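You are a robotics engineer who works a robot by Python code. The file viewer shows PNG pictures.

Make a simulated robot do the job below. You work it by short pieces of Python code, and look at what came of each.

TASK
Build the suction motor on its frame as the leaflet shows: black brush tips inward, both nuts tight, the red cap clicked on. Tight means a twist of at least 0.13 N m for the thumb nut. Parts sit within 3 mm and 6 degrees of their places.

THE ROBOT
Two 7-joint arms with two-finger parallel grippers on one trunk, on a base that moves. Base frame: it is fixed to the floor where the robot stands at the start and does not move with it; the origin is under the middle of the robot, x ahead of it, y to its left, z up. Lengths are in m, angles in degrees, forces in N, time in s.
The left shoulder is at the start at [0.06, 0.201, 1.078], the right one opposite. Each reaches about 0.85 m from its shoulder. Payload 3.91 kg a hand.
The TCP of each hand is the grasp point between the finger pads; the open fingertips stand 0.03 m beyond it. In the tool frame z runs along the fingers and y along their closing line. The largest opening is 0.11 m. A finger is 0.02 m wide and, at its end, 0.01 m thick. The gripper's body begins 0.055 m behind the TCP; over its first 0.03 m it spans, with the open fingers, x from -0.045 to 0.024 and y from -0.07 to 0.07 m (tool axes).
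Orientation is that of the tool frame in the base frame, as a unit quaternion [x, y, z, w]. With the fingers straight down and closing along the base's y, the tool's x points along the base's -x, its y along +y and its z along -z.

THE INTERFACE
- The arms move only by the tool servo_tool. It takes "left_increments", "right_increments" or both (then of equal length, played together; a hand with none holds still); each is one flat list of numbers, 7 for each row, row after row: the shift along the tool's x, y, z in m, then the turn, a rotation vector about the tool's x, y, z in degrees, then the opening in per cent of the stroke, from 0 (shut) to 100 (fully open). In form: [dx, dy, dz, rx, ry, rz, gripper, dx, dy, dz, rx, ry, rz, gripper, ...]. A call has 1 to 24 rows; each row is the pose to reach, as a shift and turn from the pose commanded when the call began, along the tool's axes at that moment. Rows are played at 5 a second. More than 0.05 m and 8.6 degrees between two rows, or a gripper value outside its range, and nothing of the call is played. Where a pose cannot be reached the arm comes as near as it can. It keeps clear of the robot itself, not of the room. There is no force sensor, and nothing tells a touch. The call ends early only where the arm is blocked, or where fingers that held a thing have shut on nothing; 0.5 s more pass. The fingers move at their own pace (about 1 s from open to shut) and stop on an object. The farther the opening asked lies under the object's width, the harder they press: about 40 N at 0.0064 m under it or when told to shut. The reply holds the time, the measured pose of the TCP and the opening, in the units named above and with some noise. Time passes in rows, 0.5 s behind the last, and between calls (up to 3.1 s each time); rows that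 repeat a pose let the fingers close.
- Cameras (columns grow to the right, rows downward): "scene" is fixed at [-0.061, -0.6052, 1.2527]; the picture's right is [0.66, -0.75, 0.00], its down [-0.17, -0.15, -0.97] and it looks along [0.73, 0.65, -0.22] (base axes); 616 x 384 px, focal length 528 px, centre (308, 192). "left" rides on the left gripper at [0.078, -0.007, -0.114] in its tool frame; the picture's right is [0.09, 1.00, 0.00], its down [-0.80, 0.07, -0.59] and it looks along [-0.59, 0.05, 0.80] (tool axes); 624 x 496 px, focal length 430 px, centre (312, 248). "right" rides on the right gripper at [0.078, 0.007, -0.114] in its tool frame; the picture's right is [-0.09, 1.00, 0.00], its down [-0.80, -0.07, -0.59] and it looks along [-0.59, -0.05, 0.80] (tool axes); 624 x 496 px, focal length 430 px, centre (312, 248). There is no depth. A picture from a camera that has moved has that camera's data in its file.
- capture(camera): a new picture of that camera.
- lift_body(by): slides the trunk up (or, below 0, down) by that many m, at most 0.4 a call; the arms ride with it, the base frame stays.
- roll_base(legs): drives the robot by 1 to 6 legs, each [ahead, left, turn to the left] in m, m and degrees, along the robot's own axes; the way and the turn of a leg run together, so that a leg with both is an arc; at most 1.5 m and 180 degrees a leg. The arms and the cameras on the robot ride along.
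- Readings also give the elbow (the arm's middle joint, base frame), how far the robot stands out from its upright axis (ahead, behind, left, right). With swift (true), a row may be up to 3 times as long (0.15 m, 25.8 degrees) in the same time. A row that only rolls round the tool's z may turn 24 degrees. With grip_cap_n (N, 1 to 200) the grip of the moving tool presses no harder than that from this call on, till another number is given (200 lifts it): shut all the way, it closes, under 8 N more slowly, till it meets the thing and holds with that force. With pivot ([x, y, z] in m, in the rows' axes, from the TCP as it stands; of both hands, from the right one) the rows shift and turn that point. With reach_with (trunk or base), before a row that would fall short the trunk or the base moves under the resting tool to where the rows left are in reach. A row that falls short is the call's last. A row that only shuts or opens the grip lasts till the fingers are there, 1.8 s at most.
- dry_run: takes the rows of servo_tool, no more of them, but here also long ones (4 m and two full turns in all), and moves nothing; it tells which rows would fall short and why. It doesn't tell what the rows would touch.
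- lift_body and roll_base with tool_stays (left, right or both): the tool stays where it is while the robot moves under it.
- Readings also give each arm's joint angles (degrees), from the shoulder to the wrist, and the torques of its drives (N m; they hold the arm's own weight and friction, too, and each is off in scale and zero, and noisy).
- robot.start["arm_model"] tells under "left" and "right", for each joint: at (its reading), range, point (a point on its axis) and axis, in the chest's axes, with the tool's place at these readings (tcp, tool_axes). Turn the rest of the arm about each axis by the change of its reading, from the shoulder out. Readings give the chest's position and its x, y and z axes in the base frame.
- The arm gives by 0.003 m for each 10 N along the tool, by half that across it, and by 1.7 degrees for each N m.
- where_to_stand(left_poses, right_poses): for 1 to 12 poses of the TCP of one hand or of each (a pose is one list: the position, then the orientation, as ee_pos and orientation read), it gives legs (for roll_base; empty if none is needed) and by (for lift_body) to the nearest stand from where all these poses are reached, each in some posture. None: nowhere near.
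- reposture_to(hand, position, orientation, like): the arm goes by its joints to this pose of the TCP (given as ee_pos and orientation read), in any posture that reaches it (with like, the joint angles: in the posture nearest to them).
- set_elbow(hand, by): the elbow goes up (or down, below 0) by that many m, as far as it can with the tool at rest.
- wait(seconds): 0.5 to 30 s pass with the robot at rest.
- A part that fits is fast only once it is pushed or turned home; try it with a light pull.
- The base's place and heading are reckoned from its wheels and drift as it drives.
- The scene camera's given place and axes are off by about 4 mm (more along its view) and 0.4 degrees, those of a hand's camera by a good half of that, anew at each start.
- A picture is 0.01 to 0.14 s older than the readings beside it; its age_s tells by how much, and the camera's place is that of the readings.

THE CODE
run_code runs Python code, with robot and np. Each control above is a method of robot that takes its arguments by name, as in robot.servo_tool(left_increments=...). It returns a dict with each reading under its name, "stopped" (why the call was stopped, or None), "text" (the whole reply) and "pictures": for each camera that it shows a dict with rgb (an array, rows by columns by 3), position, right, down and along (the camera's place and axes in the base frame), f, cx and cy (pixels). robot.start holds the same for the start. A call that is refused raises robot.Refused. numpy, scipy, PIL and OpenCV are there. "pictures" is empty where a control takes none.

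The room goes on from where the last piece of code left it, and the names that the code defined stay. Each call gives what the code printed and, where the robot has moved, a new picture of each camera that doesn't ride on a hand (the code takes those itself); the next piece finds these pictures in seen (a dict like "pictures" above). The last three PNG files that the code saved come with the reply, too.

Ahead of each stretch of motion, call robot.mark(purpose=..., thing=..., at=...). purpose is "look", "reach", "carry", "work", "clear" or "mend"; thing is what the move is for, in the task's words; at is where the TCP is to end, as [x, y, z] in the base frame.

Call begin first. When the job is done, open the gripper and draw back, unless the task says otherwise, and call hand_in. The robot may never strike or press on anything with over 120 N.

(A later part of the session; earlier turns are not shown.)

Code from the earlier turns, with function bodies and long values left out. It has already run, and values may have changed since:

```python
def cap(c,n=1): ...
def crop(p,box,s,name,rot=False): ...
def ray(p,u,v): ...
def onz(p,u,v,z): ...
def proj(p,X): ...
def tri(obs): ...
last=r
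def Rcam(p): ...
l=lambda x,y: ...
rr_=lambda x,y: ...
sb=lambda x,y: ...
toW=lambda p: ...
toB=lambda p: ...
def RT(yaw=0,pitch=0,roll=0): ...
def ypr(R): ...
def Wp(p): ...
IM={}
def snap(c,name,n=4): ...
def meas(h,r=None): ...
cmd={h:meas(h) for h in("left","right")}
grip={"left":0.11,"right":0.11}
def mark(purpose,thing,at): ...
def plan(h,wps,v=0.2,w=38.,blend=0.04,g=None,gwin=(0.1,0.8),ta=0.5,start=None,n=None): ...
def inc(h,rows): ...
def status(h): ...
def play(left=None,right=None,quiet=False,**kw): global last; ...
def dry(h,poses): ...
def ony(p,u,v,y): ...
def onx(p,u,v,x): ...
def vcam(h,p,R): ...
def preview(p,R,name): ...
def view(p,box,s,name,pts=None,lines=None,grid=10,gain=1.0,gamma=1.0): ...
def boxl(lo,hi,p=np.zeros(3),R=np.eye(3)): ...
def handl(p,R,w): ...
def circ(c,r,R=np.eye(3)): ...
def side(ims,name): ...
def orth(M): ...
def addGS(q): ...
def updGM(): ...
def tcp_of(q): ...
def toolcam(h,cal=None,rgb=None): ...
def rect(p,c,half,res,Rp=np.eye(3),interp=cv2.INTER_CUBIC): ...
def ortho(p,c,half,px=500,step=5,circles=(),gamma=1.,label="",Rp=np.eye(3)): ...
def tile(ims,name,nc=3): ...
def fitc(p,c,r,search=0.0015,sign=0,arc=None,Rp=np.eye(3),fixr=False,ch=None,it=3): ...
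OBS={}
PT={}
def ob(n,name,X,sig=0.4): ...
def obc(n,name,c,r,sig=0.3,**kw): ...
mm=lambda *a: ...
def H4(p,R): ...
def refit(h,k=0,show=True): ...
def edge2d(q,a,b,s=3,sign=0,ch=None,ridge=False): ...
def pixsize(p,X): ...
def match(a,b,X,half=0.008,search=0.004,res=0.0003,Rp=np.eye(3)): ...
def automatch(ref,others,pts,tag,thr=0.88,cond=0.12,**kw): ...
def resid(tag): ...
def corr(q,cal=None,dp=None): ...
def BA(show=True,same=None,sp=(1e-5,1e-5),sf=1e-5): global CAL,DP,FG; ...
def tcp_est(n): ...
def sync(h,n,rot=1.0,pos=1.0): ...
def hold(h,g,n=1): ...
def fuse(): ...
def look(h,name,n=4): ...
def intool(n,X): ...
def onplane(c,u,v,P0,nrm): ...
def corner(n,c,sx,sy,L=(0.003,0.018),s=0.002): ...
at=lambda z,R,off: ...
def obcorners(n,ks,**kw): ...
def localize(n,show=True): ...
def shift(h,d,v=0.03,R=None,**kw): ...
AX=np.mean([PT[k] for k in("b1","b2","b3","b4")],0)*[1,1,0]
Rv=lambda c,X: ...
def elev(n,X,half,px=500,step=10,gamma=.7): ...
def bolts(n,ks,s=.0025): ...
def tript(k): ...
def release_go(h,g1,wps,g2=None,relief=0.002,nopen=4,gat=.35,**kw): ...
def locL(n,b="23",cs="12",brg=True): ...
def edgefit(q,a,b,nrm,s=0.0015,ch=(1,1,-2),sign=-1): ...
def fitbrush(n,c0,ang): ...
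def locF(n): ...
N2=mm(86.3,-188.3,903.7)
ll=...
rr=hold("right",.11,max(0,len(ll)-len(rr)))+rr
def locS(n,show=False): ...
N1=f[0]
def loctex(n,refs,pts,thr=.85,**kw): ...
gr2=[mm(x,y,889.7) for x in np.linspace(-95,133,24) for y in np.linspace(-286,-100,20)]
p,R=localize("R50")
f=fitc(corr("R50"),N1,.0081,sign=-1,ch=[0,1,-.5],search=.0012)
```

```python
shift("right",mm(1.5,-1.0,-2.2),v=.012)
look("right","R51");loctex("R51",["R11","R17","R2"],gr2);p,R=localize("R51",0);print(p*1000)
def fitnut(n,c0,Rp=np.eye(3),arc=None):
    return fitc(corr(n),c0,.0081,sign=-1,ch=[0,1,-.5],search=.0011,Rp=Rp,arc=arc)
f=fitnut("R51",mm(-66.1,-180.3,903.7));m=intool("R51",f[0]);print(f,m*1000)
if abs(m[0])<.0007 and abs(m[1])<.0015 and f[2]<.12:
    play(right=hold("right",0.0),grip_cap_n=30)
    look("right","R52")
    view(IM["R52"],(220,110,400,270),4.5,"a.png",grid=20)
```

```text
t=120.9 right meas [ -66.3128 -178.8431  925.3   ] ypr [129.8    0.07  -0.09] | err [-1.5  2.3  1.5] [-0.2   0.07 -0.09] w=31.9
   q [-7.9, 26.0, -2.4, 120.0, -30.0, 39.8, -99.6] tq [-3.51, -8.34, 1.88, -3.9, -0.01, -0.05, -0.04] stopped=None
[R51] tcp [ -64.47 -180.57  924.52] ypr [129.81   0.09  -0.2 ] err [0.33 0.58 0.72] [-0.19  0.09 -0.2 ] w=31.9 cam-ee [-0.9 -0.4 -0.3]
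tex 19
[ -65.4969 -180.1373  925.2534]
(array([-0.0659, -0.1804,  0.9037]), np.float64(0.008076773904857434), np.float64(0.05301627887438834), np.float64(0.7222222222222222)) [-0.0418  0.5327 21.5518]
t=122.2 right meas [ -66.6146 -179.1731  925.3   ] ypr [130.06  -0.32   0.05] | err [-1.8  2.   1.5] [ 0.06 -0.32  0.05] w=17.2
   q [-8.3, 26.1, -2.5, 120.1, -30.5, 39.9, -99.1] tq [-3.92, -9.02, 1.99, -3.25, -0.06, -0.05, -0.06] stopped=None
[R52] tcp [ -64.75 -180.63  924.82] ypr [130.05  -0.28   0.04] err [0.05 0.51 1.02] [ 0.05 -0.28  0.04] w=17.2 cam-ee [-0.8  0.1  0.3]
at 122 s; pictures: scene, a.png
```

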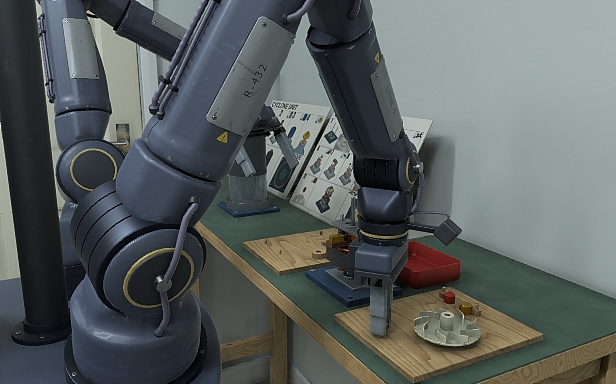

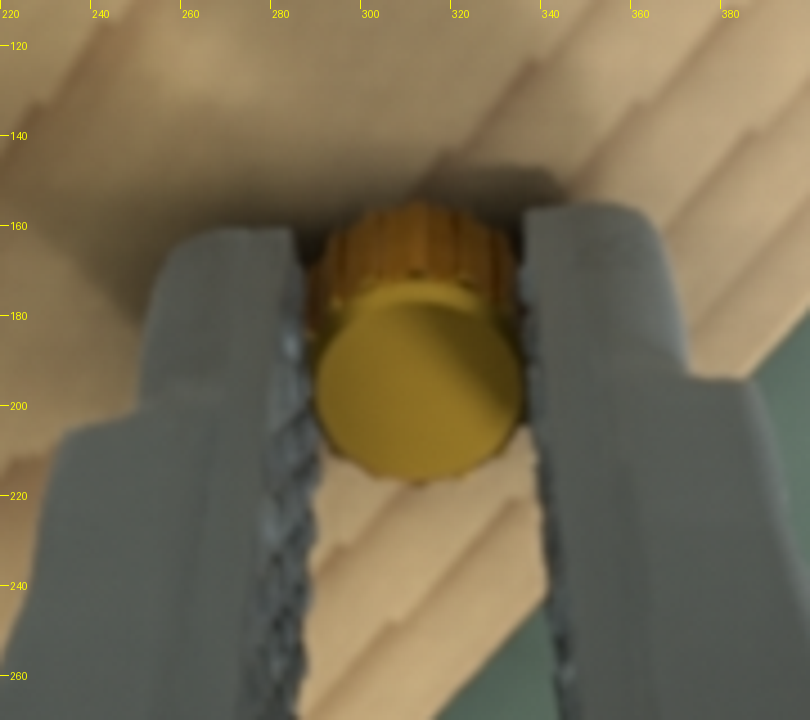

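```python
RL=AX+mm(0,36,0);RR_=AX-mm(0,36,0)
mark("carry","first thumb nut",RL+mm(0,0,1028))
play(right=plan("right",[(cmd["right"][0]+mm(0,0,35),None,.12),(mm(-55,-140,1095),RT(160)),(RL+mm(0,0,1097),RT(195),.18),(RL+mm(0,0,1042),None,.07)],blend=[.01,.06,.016]))
look("right","R53");look("left","L53");locS("L53")
print(last["text"].split("right_elbow")[1][:120])
view(IM["R53"],(0,0,624,330),2.4,"a.png",grid=20,gamma=.8)
tile([elev("L53",RL+mm(0,0,1005),(.035,.04),800,5)],"b.png")
```

```text
t=125.9 right meas [  -2.3867   39.1446 1042.9   ] ypr [-164.96    0.1     0.23] | err [-3.8  2.5  0.9] [0.04 0.1  0.23] w=17.2
   q [-24.6, 41.6, 17.3, 83.7, -28.5, 71.9, -142.9] tq [-4.33, -12.42, 2.89, -5.16, 0.0, -0.11, -0.07] stopped=None
[R53] tcp [   0.21   37.46 1042.24] ypr [-165.     -0.      0.16] err [-1.21  0.78  0.24] [-0.   -0.    0.16] w=17.2 cam-ee [ 0.6 -0.3 -0.1]
[L53] tcp [ -70.56  202.07 1086.41] ypr [-68.36  36.1    0.28] err [-0.56  2.07  1.41] [-0.36  0.1   0.28] w=110.2 cam-ee [1.4 1.4 0.4]
: [0.3923, -0.2036, 1.3492]
right joints allow a turn about the tool's z of: [360.0, -40.0]
trunk travel left (down, up)
at 126 s; pictures: scene, a.png, b.png
```

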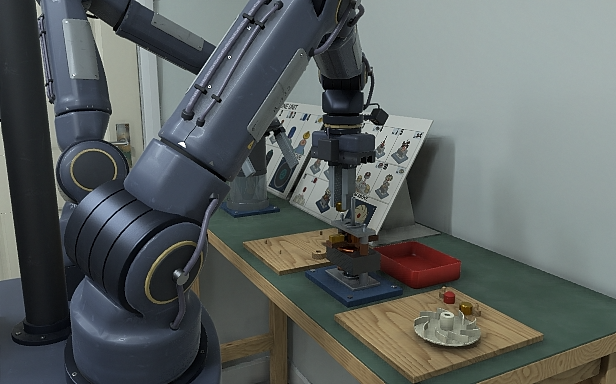

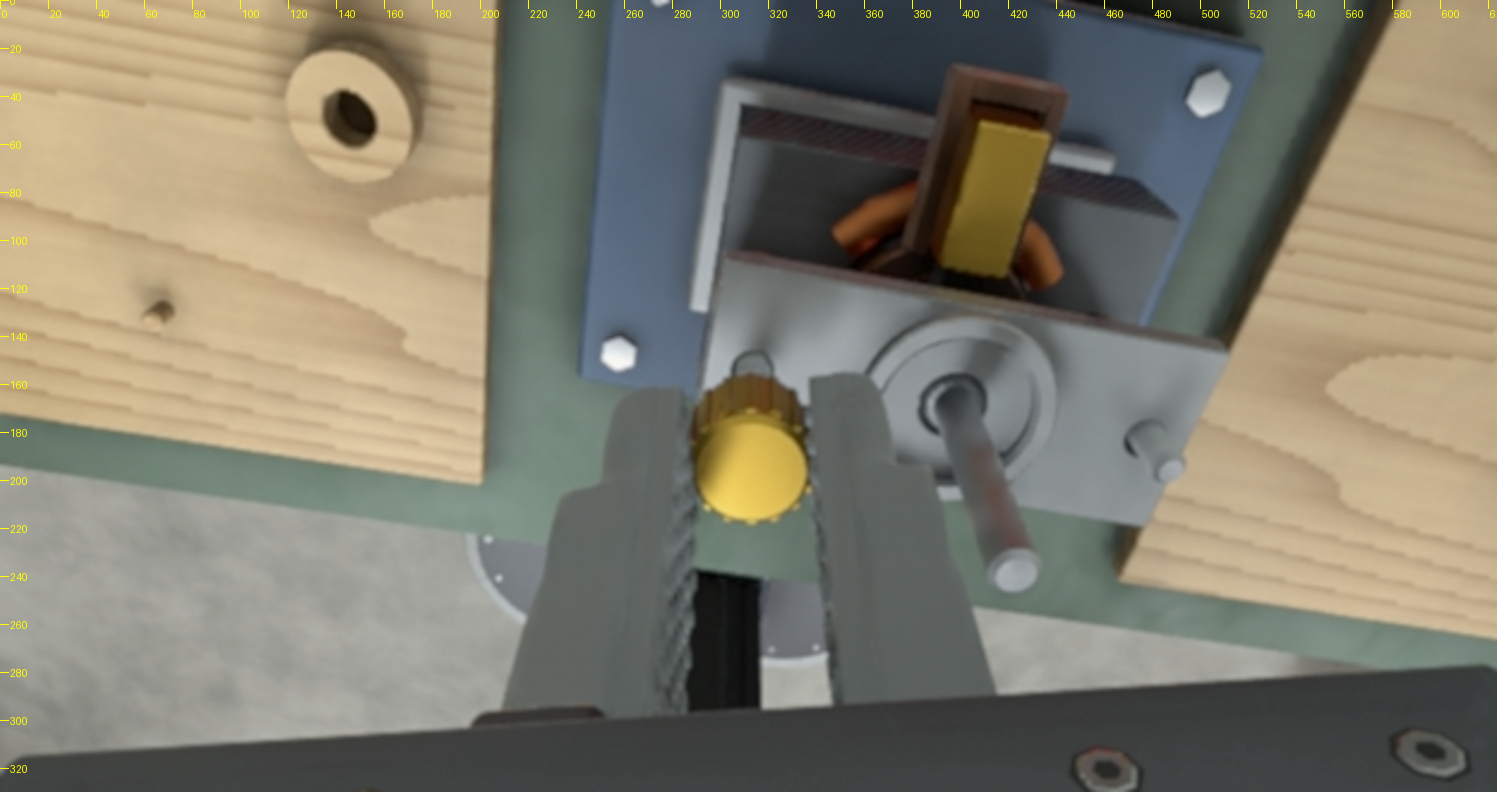

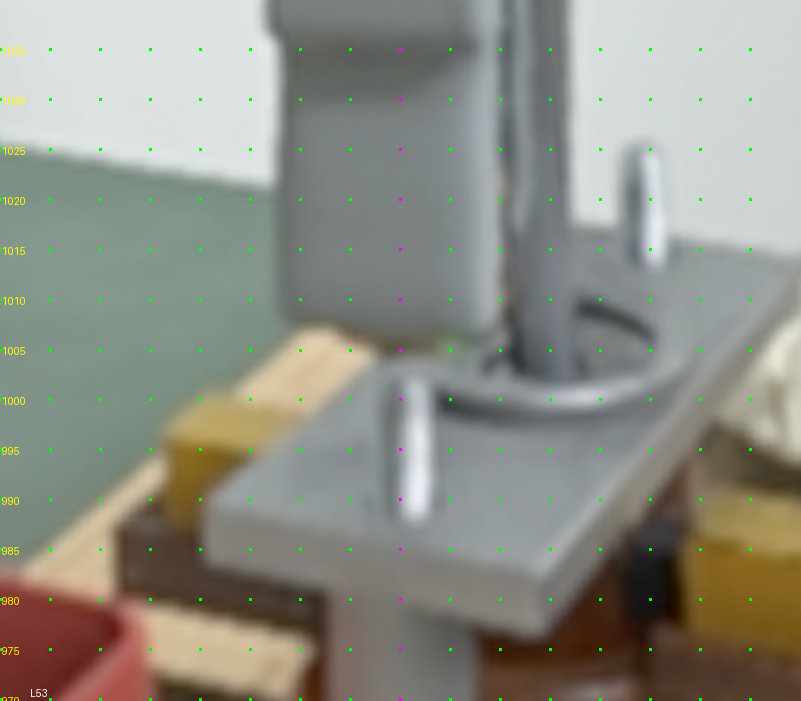

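```python
def locA(n,show=True):
    """localize by whichever landmarks fit well"""
    used=[]
    for it in range(2):
        c=corr(n);used=[]
        for k,r,kw,emax,sig in [("b1",.0046,dict(sign=-1),.19,.4),("b2",.0046,dict(sign=-1),.19,.4),("b3",.0046,dict(sign=-1),.19,.4),("b4",.0046,dict(sign=-1),.19,.4),("sock",.0059,dict(sign=1),.15,.6),("brgL",.01015,dict(sign=1,ch=[-1,1,1]),.1,.3)]:
            if k in GONE: continue
            OBS.pop((n,k),None)
            if (PT[k]-c["position"])@c["along"]<=0:continue
            uv=proj(c,circ(PT[k],r))
            if uv.min()<0 or uv[:,0].max()>623 or uv[:,1].max()>305:continue
            try:X,r2,e,ok=fitc(c,PT[k],r,search=.0025 if it==0 else .0015,**kw)
            except Exception:continue
            if e<emax and ok>.93 and abs(r2-r)<.00022 and np.linalg.norm(X-PT[k])<.0035: ob(n,k,X,sig);used.append(k)
        if not used:print("no landmarks");return tcp_est(n)
        o=localize(n,show and it==1)
    if show:print("   used",used)
    return o
GONE=set()
p,R=locA("R53");c=corr("R53")
f=fitnut("R53",p+R@mm(0,0,21.6),Rp=R);print(f,intool("R53",f[0])*1000,"bottom",(f[0]+R@mm(0,0,14))*1000)
print("shaft",fitc(c,AX+mm(0,0,1038.7),.0028,sign=0,search=.001))
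tile([ortho(c,AX+mm(0,0,989.5),(.025,.05),1400,5,circles=[(AX[0],AX[1]+s*.036,.0028) for s in(1,-1)]+[(AX[0],AX[1],.0058)],gamma=.7),ortho(c,AX+mm(0,0,1001.7),(.012,.05),1400,5,circles=[(AX[0],AX[1]+s*.036,.0028) for s in(1,-1)],gamma=.7)],"a.png",1)
```

```text
<R53> tcp [  -0.11   37.11 1042.73] ypr [-165.      0.02    0.17] dp [ 0.26  0.55 -0.18 -0.34  0.21  0.18] res [ 0.   0.3  0.5  0.2 -0.4 -0.1]
   used ['b2', 'b3', 'sock']
(array([-0.0011,  0.0369,  1.0211]), np.float64(0.00815726347438941), np.float64(0.04376015239761569), np.float64(0.9888888888888889)) [-1.0063 -0.1101 21.6   ] bottom [  -1.0953   36.8524 1007.1315]
shaft (array([0.0001, 0.0003, 1.0387]), np.float64(0.0036085164071734616), np.float64(0.04563466405654252), np.float64(0.9111111111111111))
at 126 s; pictures: a.png
```

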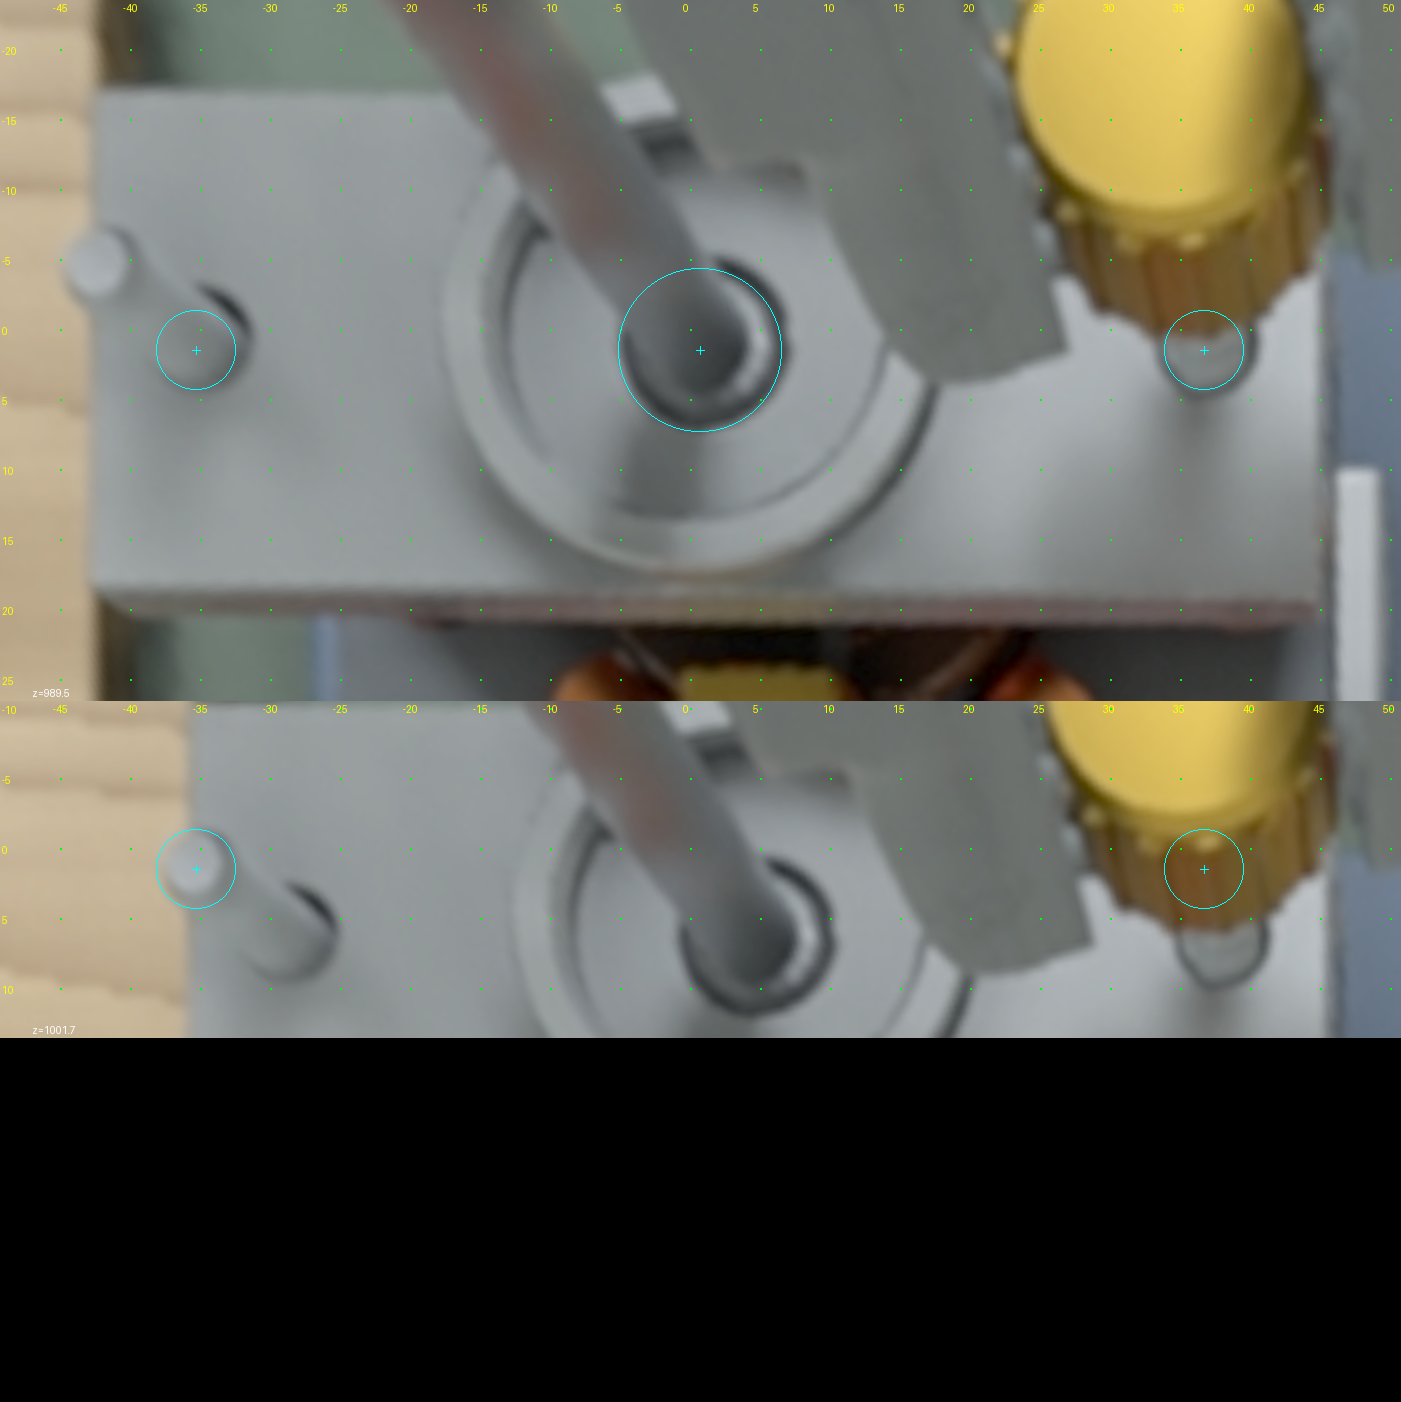

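```python
sync("right","R53")
NO=mm(-1.0,-.1,35.6)   # bottom centre of the held nut in tool axes
def nutpose(rod,z,yaw):
    R=RT(yaw);return np.r_[rod[:2],z/1000]-R@NO,R
RL=mm(1.35,36.7,0);RR_=mm(1.35,-35.3,0)
play(right=plan("right",[nutpose(RL,1004,195),nutpose(RL,996,195)],v=.012,blend=.001,ta=.3))
def nutstate(k,side=True):
    look("right",f"R{k}");p,R=locA(f"R{k}")
    try:
        f=fitnut(f"R{k}",p+R@(NO-mm(0,0,14)),Rp=R);print("nut in tool",(intool(f"R{k}",f[0])*1000).round(2),"r",round(f[1]*1000,2),round(f[2],2),"bottom",((f[0]+R@mm(0,0,14))*1000).round(2))
    except Exception as e:print(e)
    return p,R
p,R=nutstate(54)
look("left","L54");locS("L54");snap("scene","S54")
tile([view(IM["R54"],(220,110,400,270),3,None,grid=20),elev("L54",RL+mm(0,0,1000),(.025,.025),480,5),elev("S54",RL+mm(0,0,1000),(.025,.025),480,5)],"a.png")
```

```text
t=127.5 right meas [   0.9233   39.4512 1031.7   ] ypr [-164.96    0.22    0.24] | err [-1.4  2.6  0.1] [0.04 0.22 0.24] w=17.2
   q [-24.2, 42.7, 17.0, 84.2, -28.9, 70.5, -142.8] tq [-4.23, -13.02, 2.87, -5.35, -0.19, -0.32, -0.13] stopped=None
[R54] tcp [   2.68   37.82 1030.79] ypr [-165.04    0.2     0.21] err [ 0.34  0.95 -0.81] [-0.04  0.2   0.21] w=17.2 cam-ee [-1.  -0.2 -0.5]
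<R54> tcp [   2.09   37.5  1031.38] ypr [-165.04    0.22    0.21] dp [ 0.19  0.8  -0.09 -0.47  0.18  0.04] res [ 0.1  0.3  0.4  0.2 -0.4  0.2]
   used ['b2', 'b3', 'sock']
nut in tool [-1.02 -0.11 21.6 ] r 8.15 0.07 bottom [  0.98  37.18 995.79]
[L54] tcp [ -70.68  202.04 1086.42] ypr [-68.36  36.1    0.29] err [-0.68  2.04  1.42] [-0.36  0.1   0.29] w=110.2 cam-ee [1.2 1.4 0.4]
at 127 s; pictures: scene, a.png
```

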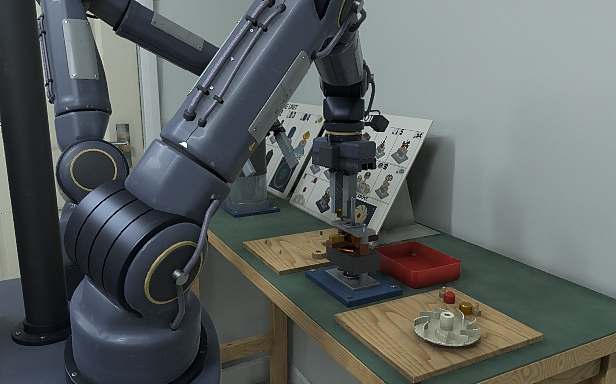

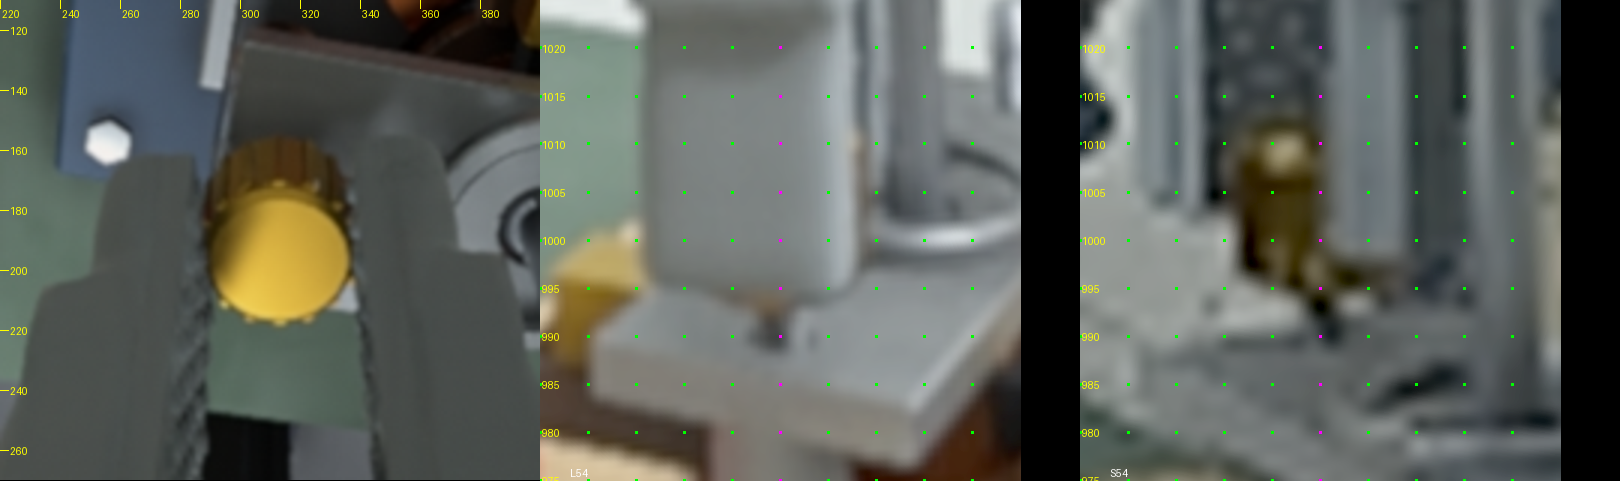

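```python
play(right=plan("right",[nutpose(RL+mm(.1,-.3,0),990,195)],v=.012,ta=.3))
p,R=nutstate(55)
```

```text
t=128.5 right meas [   1.0016   38.4101 1029.5   ] ypr [-164.96    0.21    0.36] | err [-1.4  1.8  3.9] [0.04 0.21 0.36] w=17.2
   q [-24.1, 42.9, 16.9, 84.4, -29.1, 70.1, -142.7] tq [-4.03, -9.56, 2.29, -5.3, -0.13, -0.95, -0.1] stopped=None
[R55] tcp [   2.46   36.86 1028.43] ypr [-164.98    0.15    0.25] err [0.02 0.3  2.83] [0.02 0.15 0.25] w=17.2 cam-ee [-1.5 -0.  -0.8]
<R55> tcp [   1.82   36.97 1028.78] ypr [-165.      0.17    0.24] dp [-0.18  0.63  0.08 -0.44 -0.26  0.18] res [-0.   0.   0.1  0.5 -0.3 -0.1]
   used ['b2', 'b3', 'sock']
nut in tool [-1.16 -0.09 21.6 ] r 8.13 0.08 bottom [  0.62  36.58 993.18]
at 129 s; pictures: scene
```

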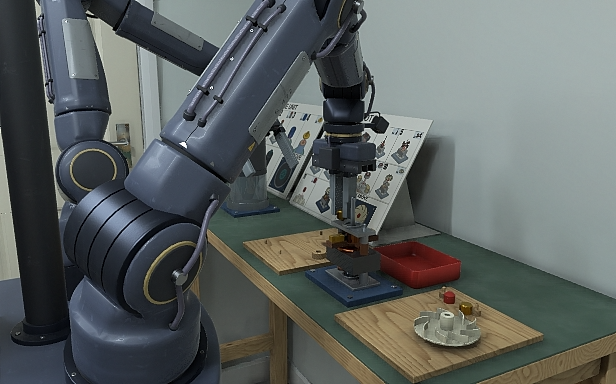

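```python
def turnrows(rod,y0,y1,z0,z1,g=0.0,step=8.4):
    n=int(np.ceil(abs(y1-y0)/step));return [(*nutpose(rod,z0+(z1-z0)*k/n,y0+(y1-y0)*k/n),g) for k in range(1,n+1)]
mark("work","first thumb nut",RL+mm(0,0,1025))
RLc=RL+mm(.1,-.3,0)
play(right=turnrows(RLc,195,45,990,989.8))
p,R=nutstate(56)
look("left","L56");locS("L56");snap("scene","S56")
tile([view(IM["R56"],(220,110,400,270),3,None,grid=20),elev("L56",RL+mm(0,0,1000),(.025,.025),480,5),elev("S56",RL+mm(0,0,1000),(.025,.025),480,5)],"a.png")
```

```text
t=132.7 right meas [  -0.5647   36.6306 1030.2   ] ypr [45.13 -0.2   0.16] | err [-1.2  0.9  4.8] [ 0.13 -0.2   0.16] w=17.2
   q [-45.8, 42.6, -16.7, 84.9, -6.2, 64.9, -9.4] tq [-4.66, -8.86, 1.43, -5.68, 0.55, -0.88, -0.04] stopped=None
[R56] tcp [   0.84   35.42 1028.65] ypr [45.1  -0.16  0.1 ] err [ 0.17 -0.35  3.25] [ 0.1  -0.16  0.1 ] w=17.2 cam-ee [-1.5  0.6 -1.7]
<R56> tcp [   1.24   36.12 1028.93] ypr [45.1  -0.13  0.11] dp [ 0.25  0.7   0.22 -0.54  0.23  0.05] res [-0.2  0.7  0.9 -0.2]
   used ['b2', 'sock']
nut in tool [-1.66 -0.   21.6 ] r 8.25 0.18 bottom [  2.31  37.28 993.33]
[L56] tcp [ -70.66  201.74 1086.5 ] ypr [-68.44  36.09   0.31] err [-0.66  1.74  1.5 ] [-0.44  0.09  0.31] w=110.2 cam-ee [1.2 1.4 0.4]
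at 133 s; pictures: scene, a.png
```

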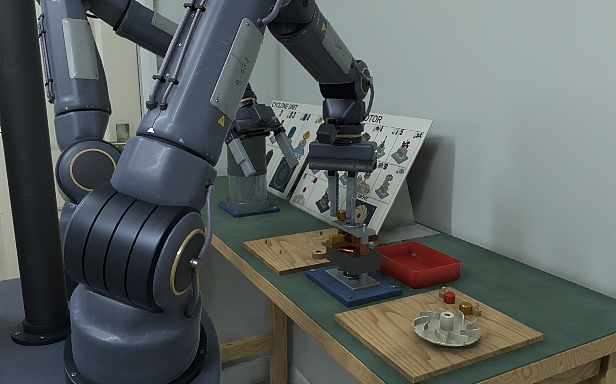

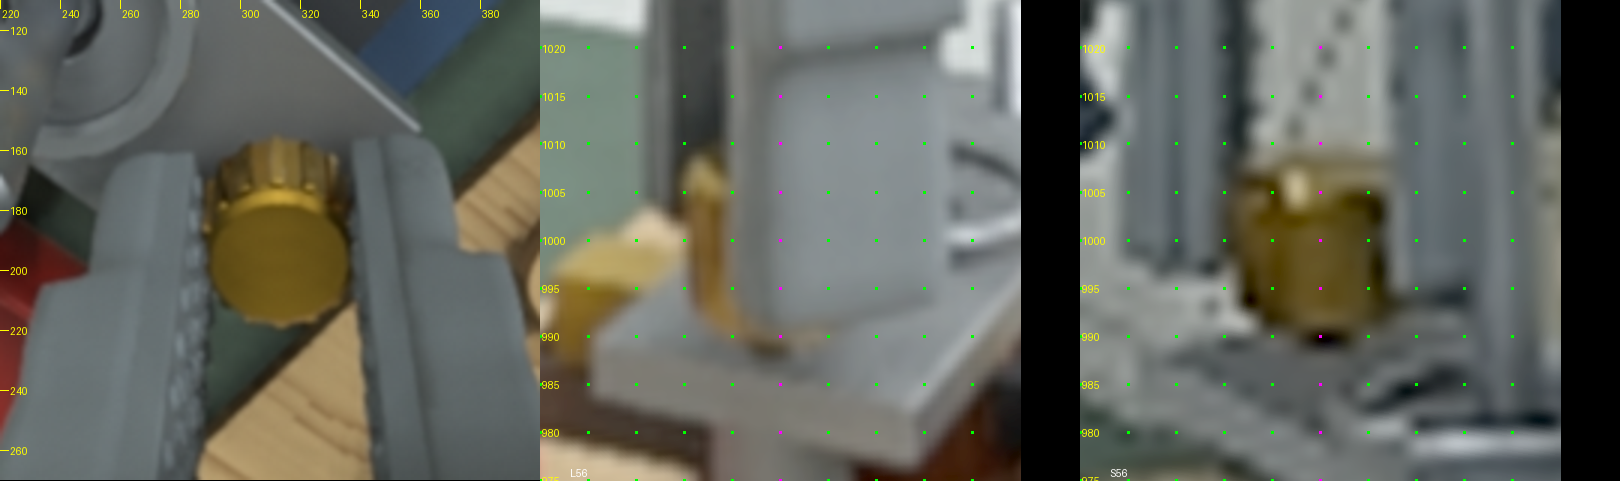

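```python
rows=turnrows(RLc,45,-120,989.8,989.6)
r=robot.dry_run(right_increments=inc("right",rows));print(r["text"])
if r["text"].startswith("every"):
    play(right=rows)
    p,R=nutstate(57)
    look("left","L57");locS("L57");snap("scene","S57")
    tile([view(IM["R57"],(220,110,400,270),3,None,grid=20),elev("L57",RL+mm(0,0,1000),(.025,.025),480,5),elev("S57",RL+mm(0,0,1000),(.025,.025),480,5)],"a.png")
    print(last["text"].split("right_elbow")[1][:120])
```

```text
every row is in reach
t=137.1 right meas [   0.6932   38.9344 1028.4   ] ypr [-119.85    0.04    0.11] | err [-1.3  1.7  3.2] [0.15 0.04 0.11] w=17.2
   q [-68.0, 55.7, -56.8, 84.7, 27.4, 68.9, 131.2] tq [-3.27, -9.74, -1.72, -5.0, 0.51, -1.06, -0.03] stopped=None
[R57] tcp [   1.98   36.69 1027.57] ypr [-119.88    0.08    0.06] err [-0.06 -0.53  2.37] [0.12 0.08 0.06] w=17.2 cam-ee [-1.7 -1.4 -0.3]
<R57> tcp [   1.66   36.8  1027.54] ypr [-119.87    0.08    0.04] dp [-0.29  0.05  0.07 -0.02 -0.19 -0.3 ] res [-0.2  0.5 -0.  -0.5]
   used ['b2', 'b3']
nut in tool [-1.4  -0.17 21.6 ] r 8.18 0.07 bottom [  0.82  35.62 991.95]
[L57] tcp [ -72.25  201.56 1085.61] ypr [-68.45  36.08   0.21] err [-2.25  1.56  0.61] [-0.45  0.08  0.21] w=110.2 cam-ee [-1.2 -0.2 -0.4]
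: [0.3607, -0.0009, 1.3459]
right joints allow a turn about the tool's z of: [60.0, -350.0]
trunk travel left (down, up)
at 137 s; pictures: scene, a.png
```

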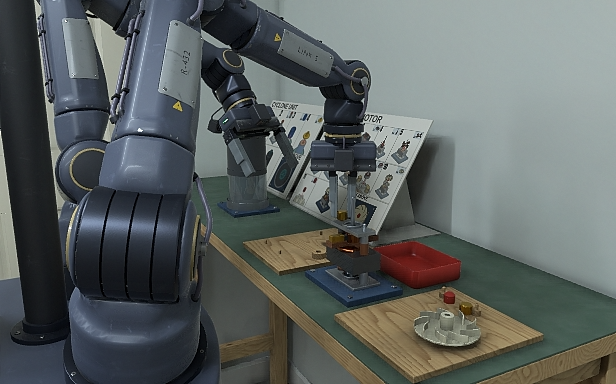

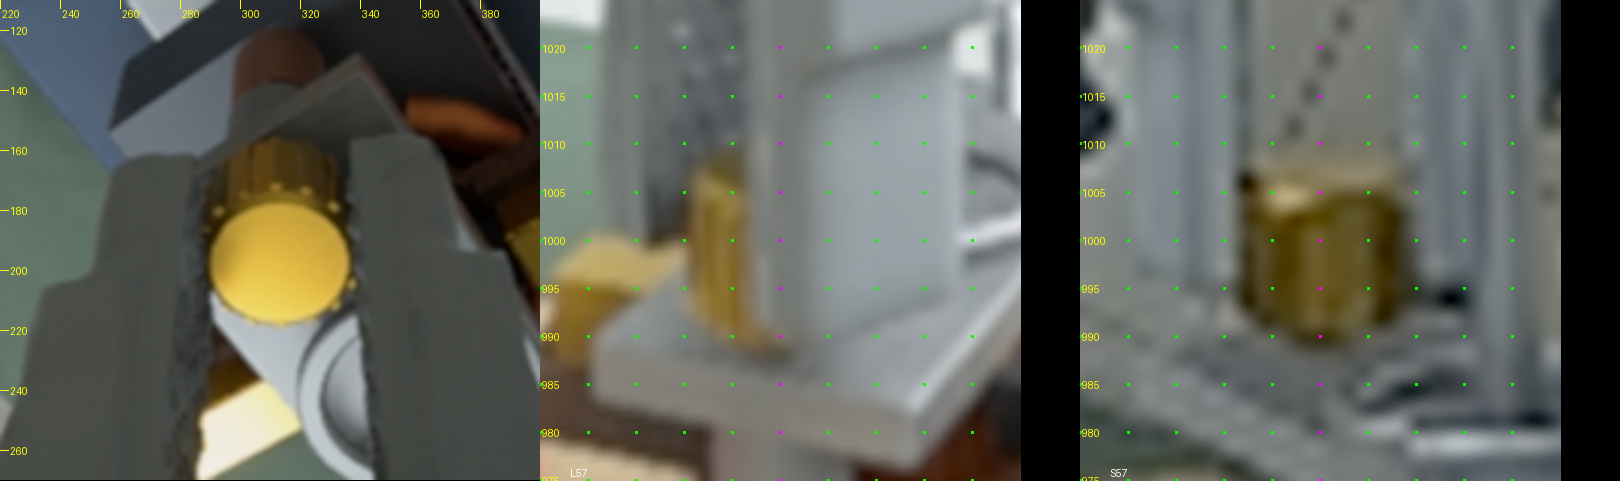

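```python
def windback(rod,y0,y1,ztcp,g=.0255):
    p=np.r_[rod[:2],ztcp/1000];rows=[(p,RT(y0),g)]*3
    n=int(np.ceil(abs(y1-y0)/22))+1;w=np.r_[.5,np.ones(n-2),.5];ys=y0+(y1-y0)*np.cumsum(w)/w.sum()
    return rows+[(p,RT(y),g) for y in ys]
rows=windback(RL+mm(0.2,0,0),-120,195,1027.6)
r=robot.dry_run(right_increments=inc("right",rows));print(len(rows),r["text"])
play(right=rows)
look("right","R58");p,R=locA("R58")
f=fitnut("R58",RL+mm(0,0,1006));print(f,intool("R58",f[0])*1000)
look("left","L58");locS("L58");snap("scene","S58")
tile([view(IM["R58"],(220,110,400,270),3,None,grid=20),elev("L58",RL+mm(0,0,1000),(.025,.025),480,5),elev("S58",RL+mm(0,0,1000),(.025,.025),480,5)],"a.png")
```

```text
19 right hand would fall short: row 13, 14, 15, 16, 17 (row 13: joint 6, 7 at its end (1 is at the shoulder); short by 0.0 m and 92.0 degrees; another posture of the arm reaches the last pose; with reach_with the robot looks for a place from which the rows are in reach)
t=141.3 right meas [  -0.412    39.5813 1028.4   ] ypr [-164.5    -0.01    0.11] | err [-2.   2.9  0.8] [ 0.5  -0.01  0.11] w=25.2
   q [-24.3, 42.8, 16.7, 84.9, -28.9, 69.5, -142.9] tq [-4.49, -12.42, 3.01, -5.45, 0.11, 0.02, -0.08] stopped=None
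[R58] tcp [   1.53   37.62 1027.51] ypr [-164.61    0.01    0.05] err [-0.02  0.92 -0.09] [0.39 0.01 0.05] w=25.2 cam-ee [-0.3 -0.8 -0.4]
<R58> tcp [   0.79   37.95 1027.28] ypr [-164.63    0.03    0.03] dp [-0.39  0.35  0.58 -0.43 -0.51  0.19] res [-0.5  0.6  0.2 -0.4]
   used ['b3', 'sock']
(array([0.0001, 0.0365, 1.006 ]), np.float64(0.008204071336965596), np.float64(0.0643597240053851), np.float64(0.9666666666666667)) [-1.0067  1.1966 21.2845]
[L58] tcp [ -72.12  201.3  1085.3 ] ypr [-68.36  36.07   0.17] err [-2.12  1.3   0.3 ] [-0.36  0.07  0.17] w=110.2 cam-ee [-1.1 -0.2 -0.4]
at 141 s; pictures: scene, a.png
```

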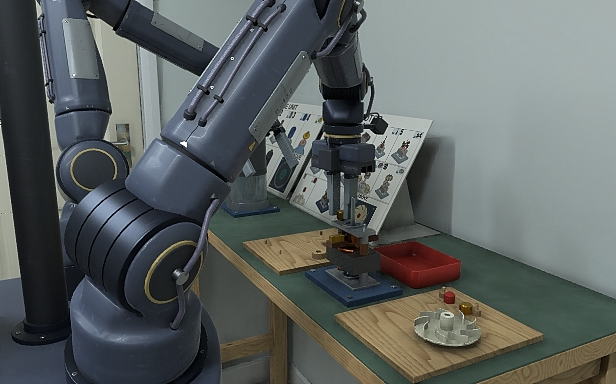

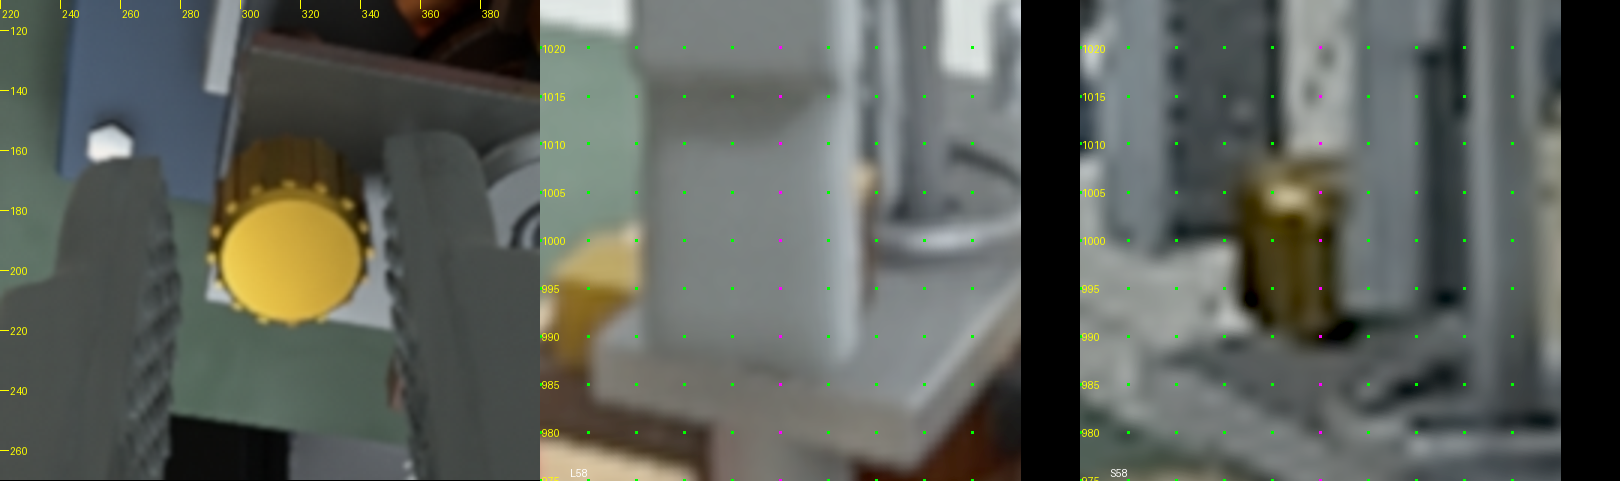

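```python
ims=[]
for n in("R53","R56","R57","L48"):
    ims.append(ortho(corr(n),AX+mm(0,0,1038.7),.008,380,2,circles=[(AX[0],AX[1],.0038)],label=n,gamma=.8))
for n in("R53","R56","R57","L48"):
    ims.append(ortho(corr(n),RR_+mm(0,0,1001.7),.008,380,2,circles=[(RR_[0],RR_[1],.0028)],label=n,gamma=.8))
for n in("R58","R56","R57"):
    ims.append(ortho(corr(n),RL+mm(0,0,1006.5),.012,380,2,circles=[(RL[0],RL[1],.0081)],label=n,gamma=.8))
tile(ims,"a.png",4)
loctex("R52",["R11","R17","R2"],gr2);p,R=localize("R52",0);print(p*1000,ypr(R),fitnut("R52",mm(-66.1,-180.3,903.7)))
```

```text
tex 21
[ -65.7527 -180.4454  925.1576] [130.0799  -0.2545   0.042 ] (array([-0.066 , -0.1799,  0.9037]), np.float64(0.008059643634057902), np.float64(0.06789521203670254), np.float64(0.7888888888888889))
at 141 s; pictures: a.png
```

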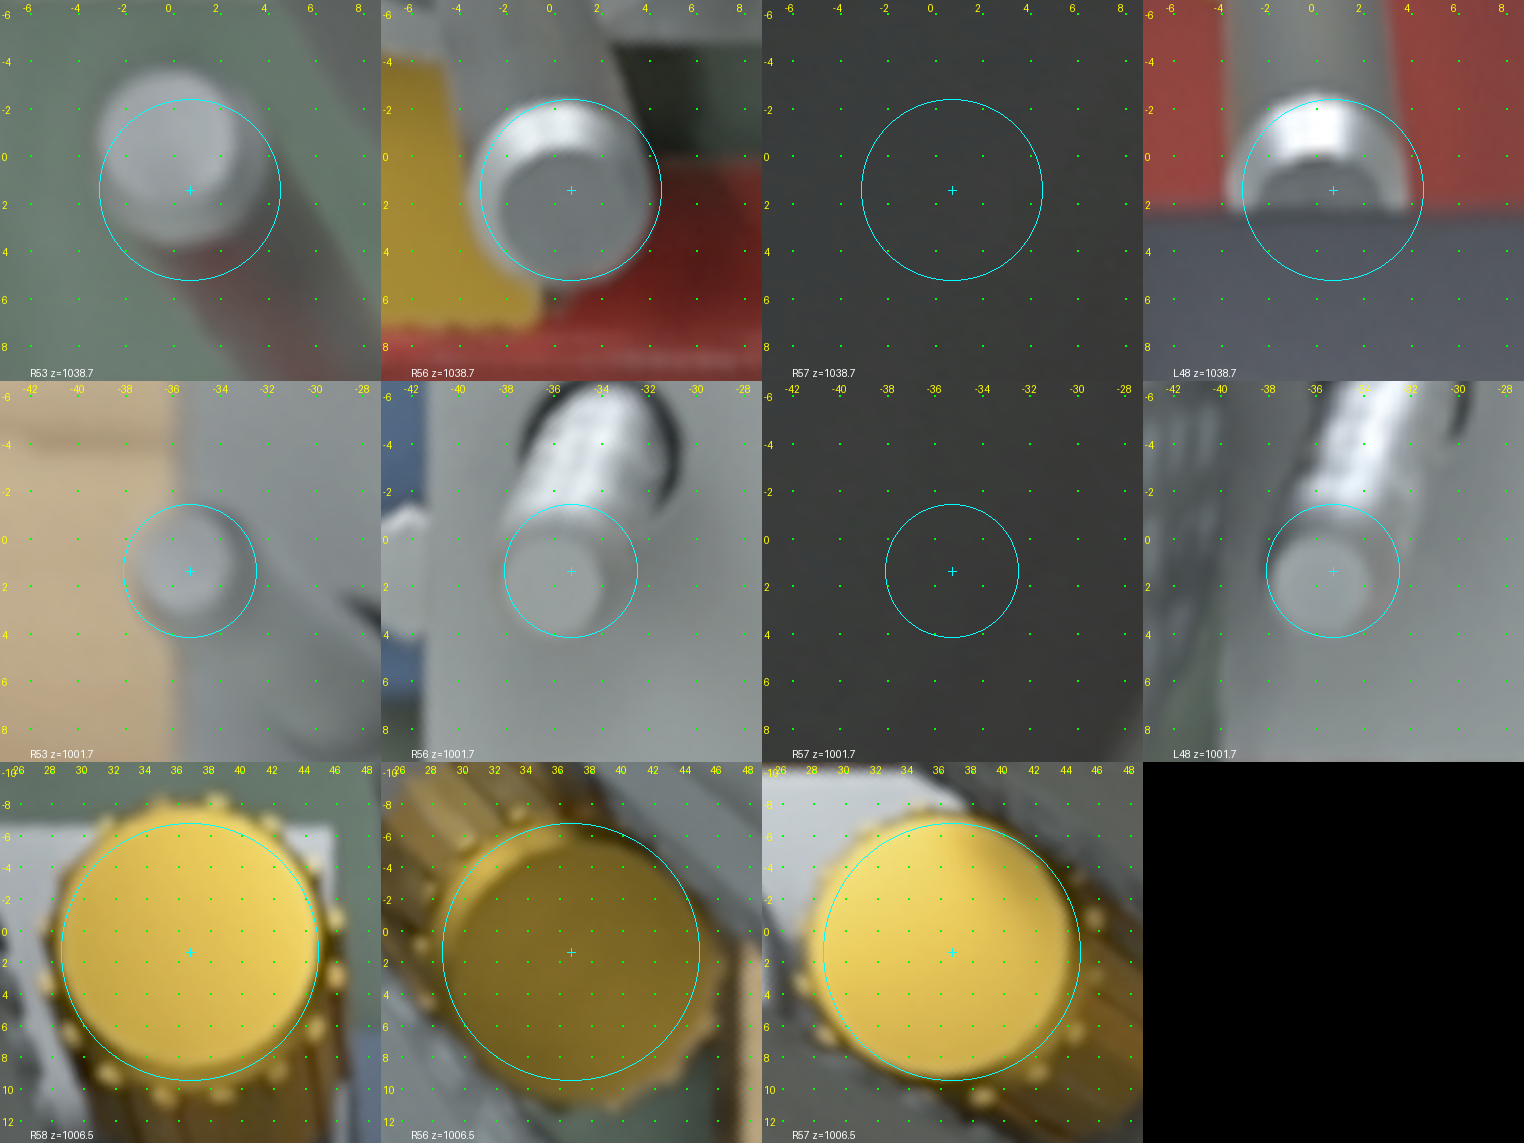

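```python
sync("right","R58",rot=0)
RL=mm(1.4,36.7,0);RR_=mm(1.4,-35.3,0);NO=mm(0,0,0)
def grab(rod,z,yaw):
    p=np.r_[rod[:2],z/1000];return [(p,RT(yaw),grip["right"])]+[(p,RT(yaw),0.0)]*4
def nutstate(k):
    look("right",f"R{k}");p,R=locA(f"R{k}");return p,R
def nutpics(k,rod):
    look("left",f"L{k}");locS(f"L{k}");snap("scene",f"S{k}")
    return [view(IM[f"R{k}"],(240,130,380,250),4,None,grid=20),elev(f"L{k}",rod+mm(0,0,1000),(.025,.025),480,5),elev(f"S{k}",rod+mm(0,0,1000),(.025,.025),480,5)]
play(right=grab(RL,1028.8,195)+turnrows(RL,195,45,1028.2,1027.0))
p,R=nutstate(59);tile(nutpics(59,RL),"a.png")
```

```text
t=146.7 right meas [  -0.8731   37.1549 1027.7   ] ypr [44.77 -0.25 -0.06] | err [-2.3  0.5  0.7] [-0.23 -0.25 -0.06] w=17.1
   q [-46.0, 42.6, -17.0, 85.0, -6.0, 64.9, -9.1] tq [-4.2, -10.74, 1.42, -6.4, 0.31, -0.75, 0.01] stopped=None
[R59] tcp [   1.18   36.55 1027.49] ypr [44.71 -0.19  0.05] err [-0.22 -0.15  0.49] [-0.29 -0.19  0.05] w=17.1 cam-ee [-0.1  1.9  1. ]
<R59> tcp [   1.29   36.71 1027.61] ypr [44.72 -0.18  0.05] dp [ 0.04  0.19  0.01 -0.19  0.1  -0.06] res [-0.4  0.   0.8  0.2]
   used ['b2', 'sock']
[L59] tcp [ -72.2   201.06 1085.33] ypr [-68.37  36.06   0.17] err [-2.2   1.06  0.33] [-0.37  0.06  0.17] w=110.2 cam-ee [-1.2 -0.2 -0.3]
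at 147 s; pictures: scene, a.png
```

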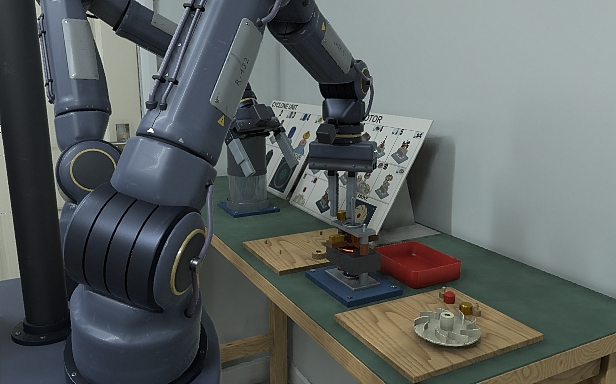

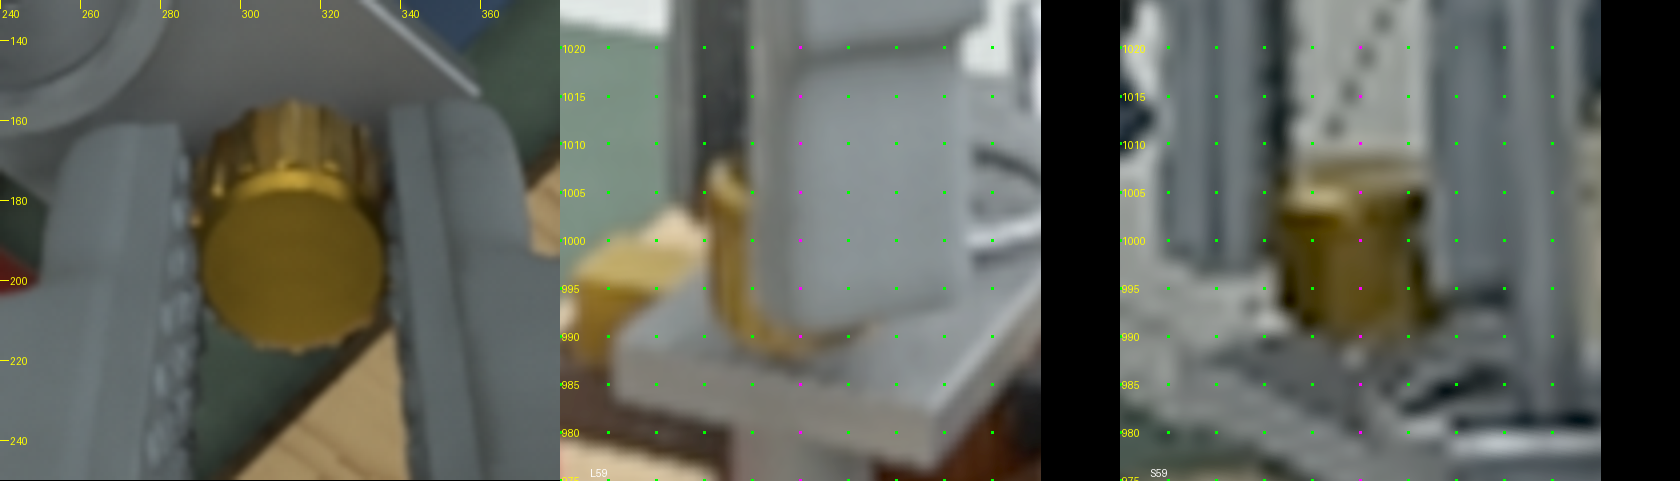

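```python
play(right=turnrows(RL,45,-67,1027.0,1026.6))
p,R=nutstate(60);ims=nutpics(60,RL)
tile([ims[0],elev("L60",RL+mm(0,0,998),(.015,.02),900,1*5)],"a.png")
```

```text
t=149.9 right meas [   0.4556   37.8792 1027.6   ] ypr [-66.89  -0.08  -0.08] | err [-0.9  1.2  1. ] [ 0.11 -0.08 -0.08] w=17.1
   q [-62.2, 49.7, -44.5, 84.9, 16.2, 66.0, 86.1] tq [-2.91, -10.97, -1.83, -5.83, -0.15, -0.9, 0.0] stopped=None
[R60] tcp [   2.31   36.09 1026.56] ypr [-66.92  -0.16  -0.07] err [ 0.91 -0.61 -0.04] [ 0.08 -0.16 -0.07] w=17.1 cam-ee [-0.5 -0.5 -0.7]
<R60> tcp [   1.72   36.76 1026.72] ypr [-66.91  -0.19  -0.08] dp [-0.33 -0.49 -0.62  0.53 -0.1  -0.33] res [-1.1  0.2  0.9 -0.6]
   used ['b2', 'b4']
[L60] tcp [ -72.22  201.63 1085.31] ypr [-68.37  36.08   0.17] err [-2.22  1.63  0.31] [-0.37  0.08  0.17] w=110.2 cam-ee [-1.2 -0.1 -0.3]
at 150 s; pictures: scene, a.png
```

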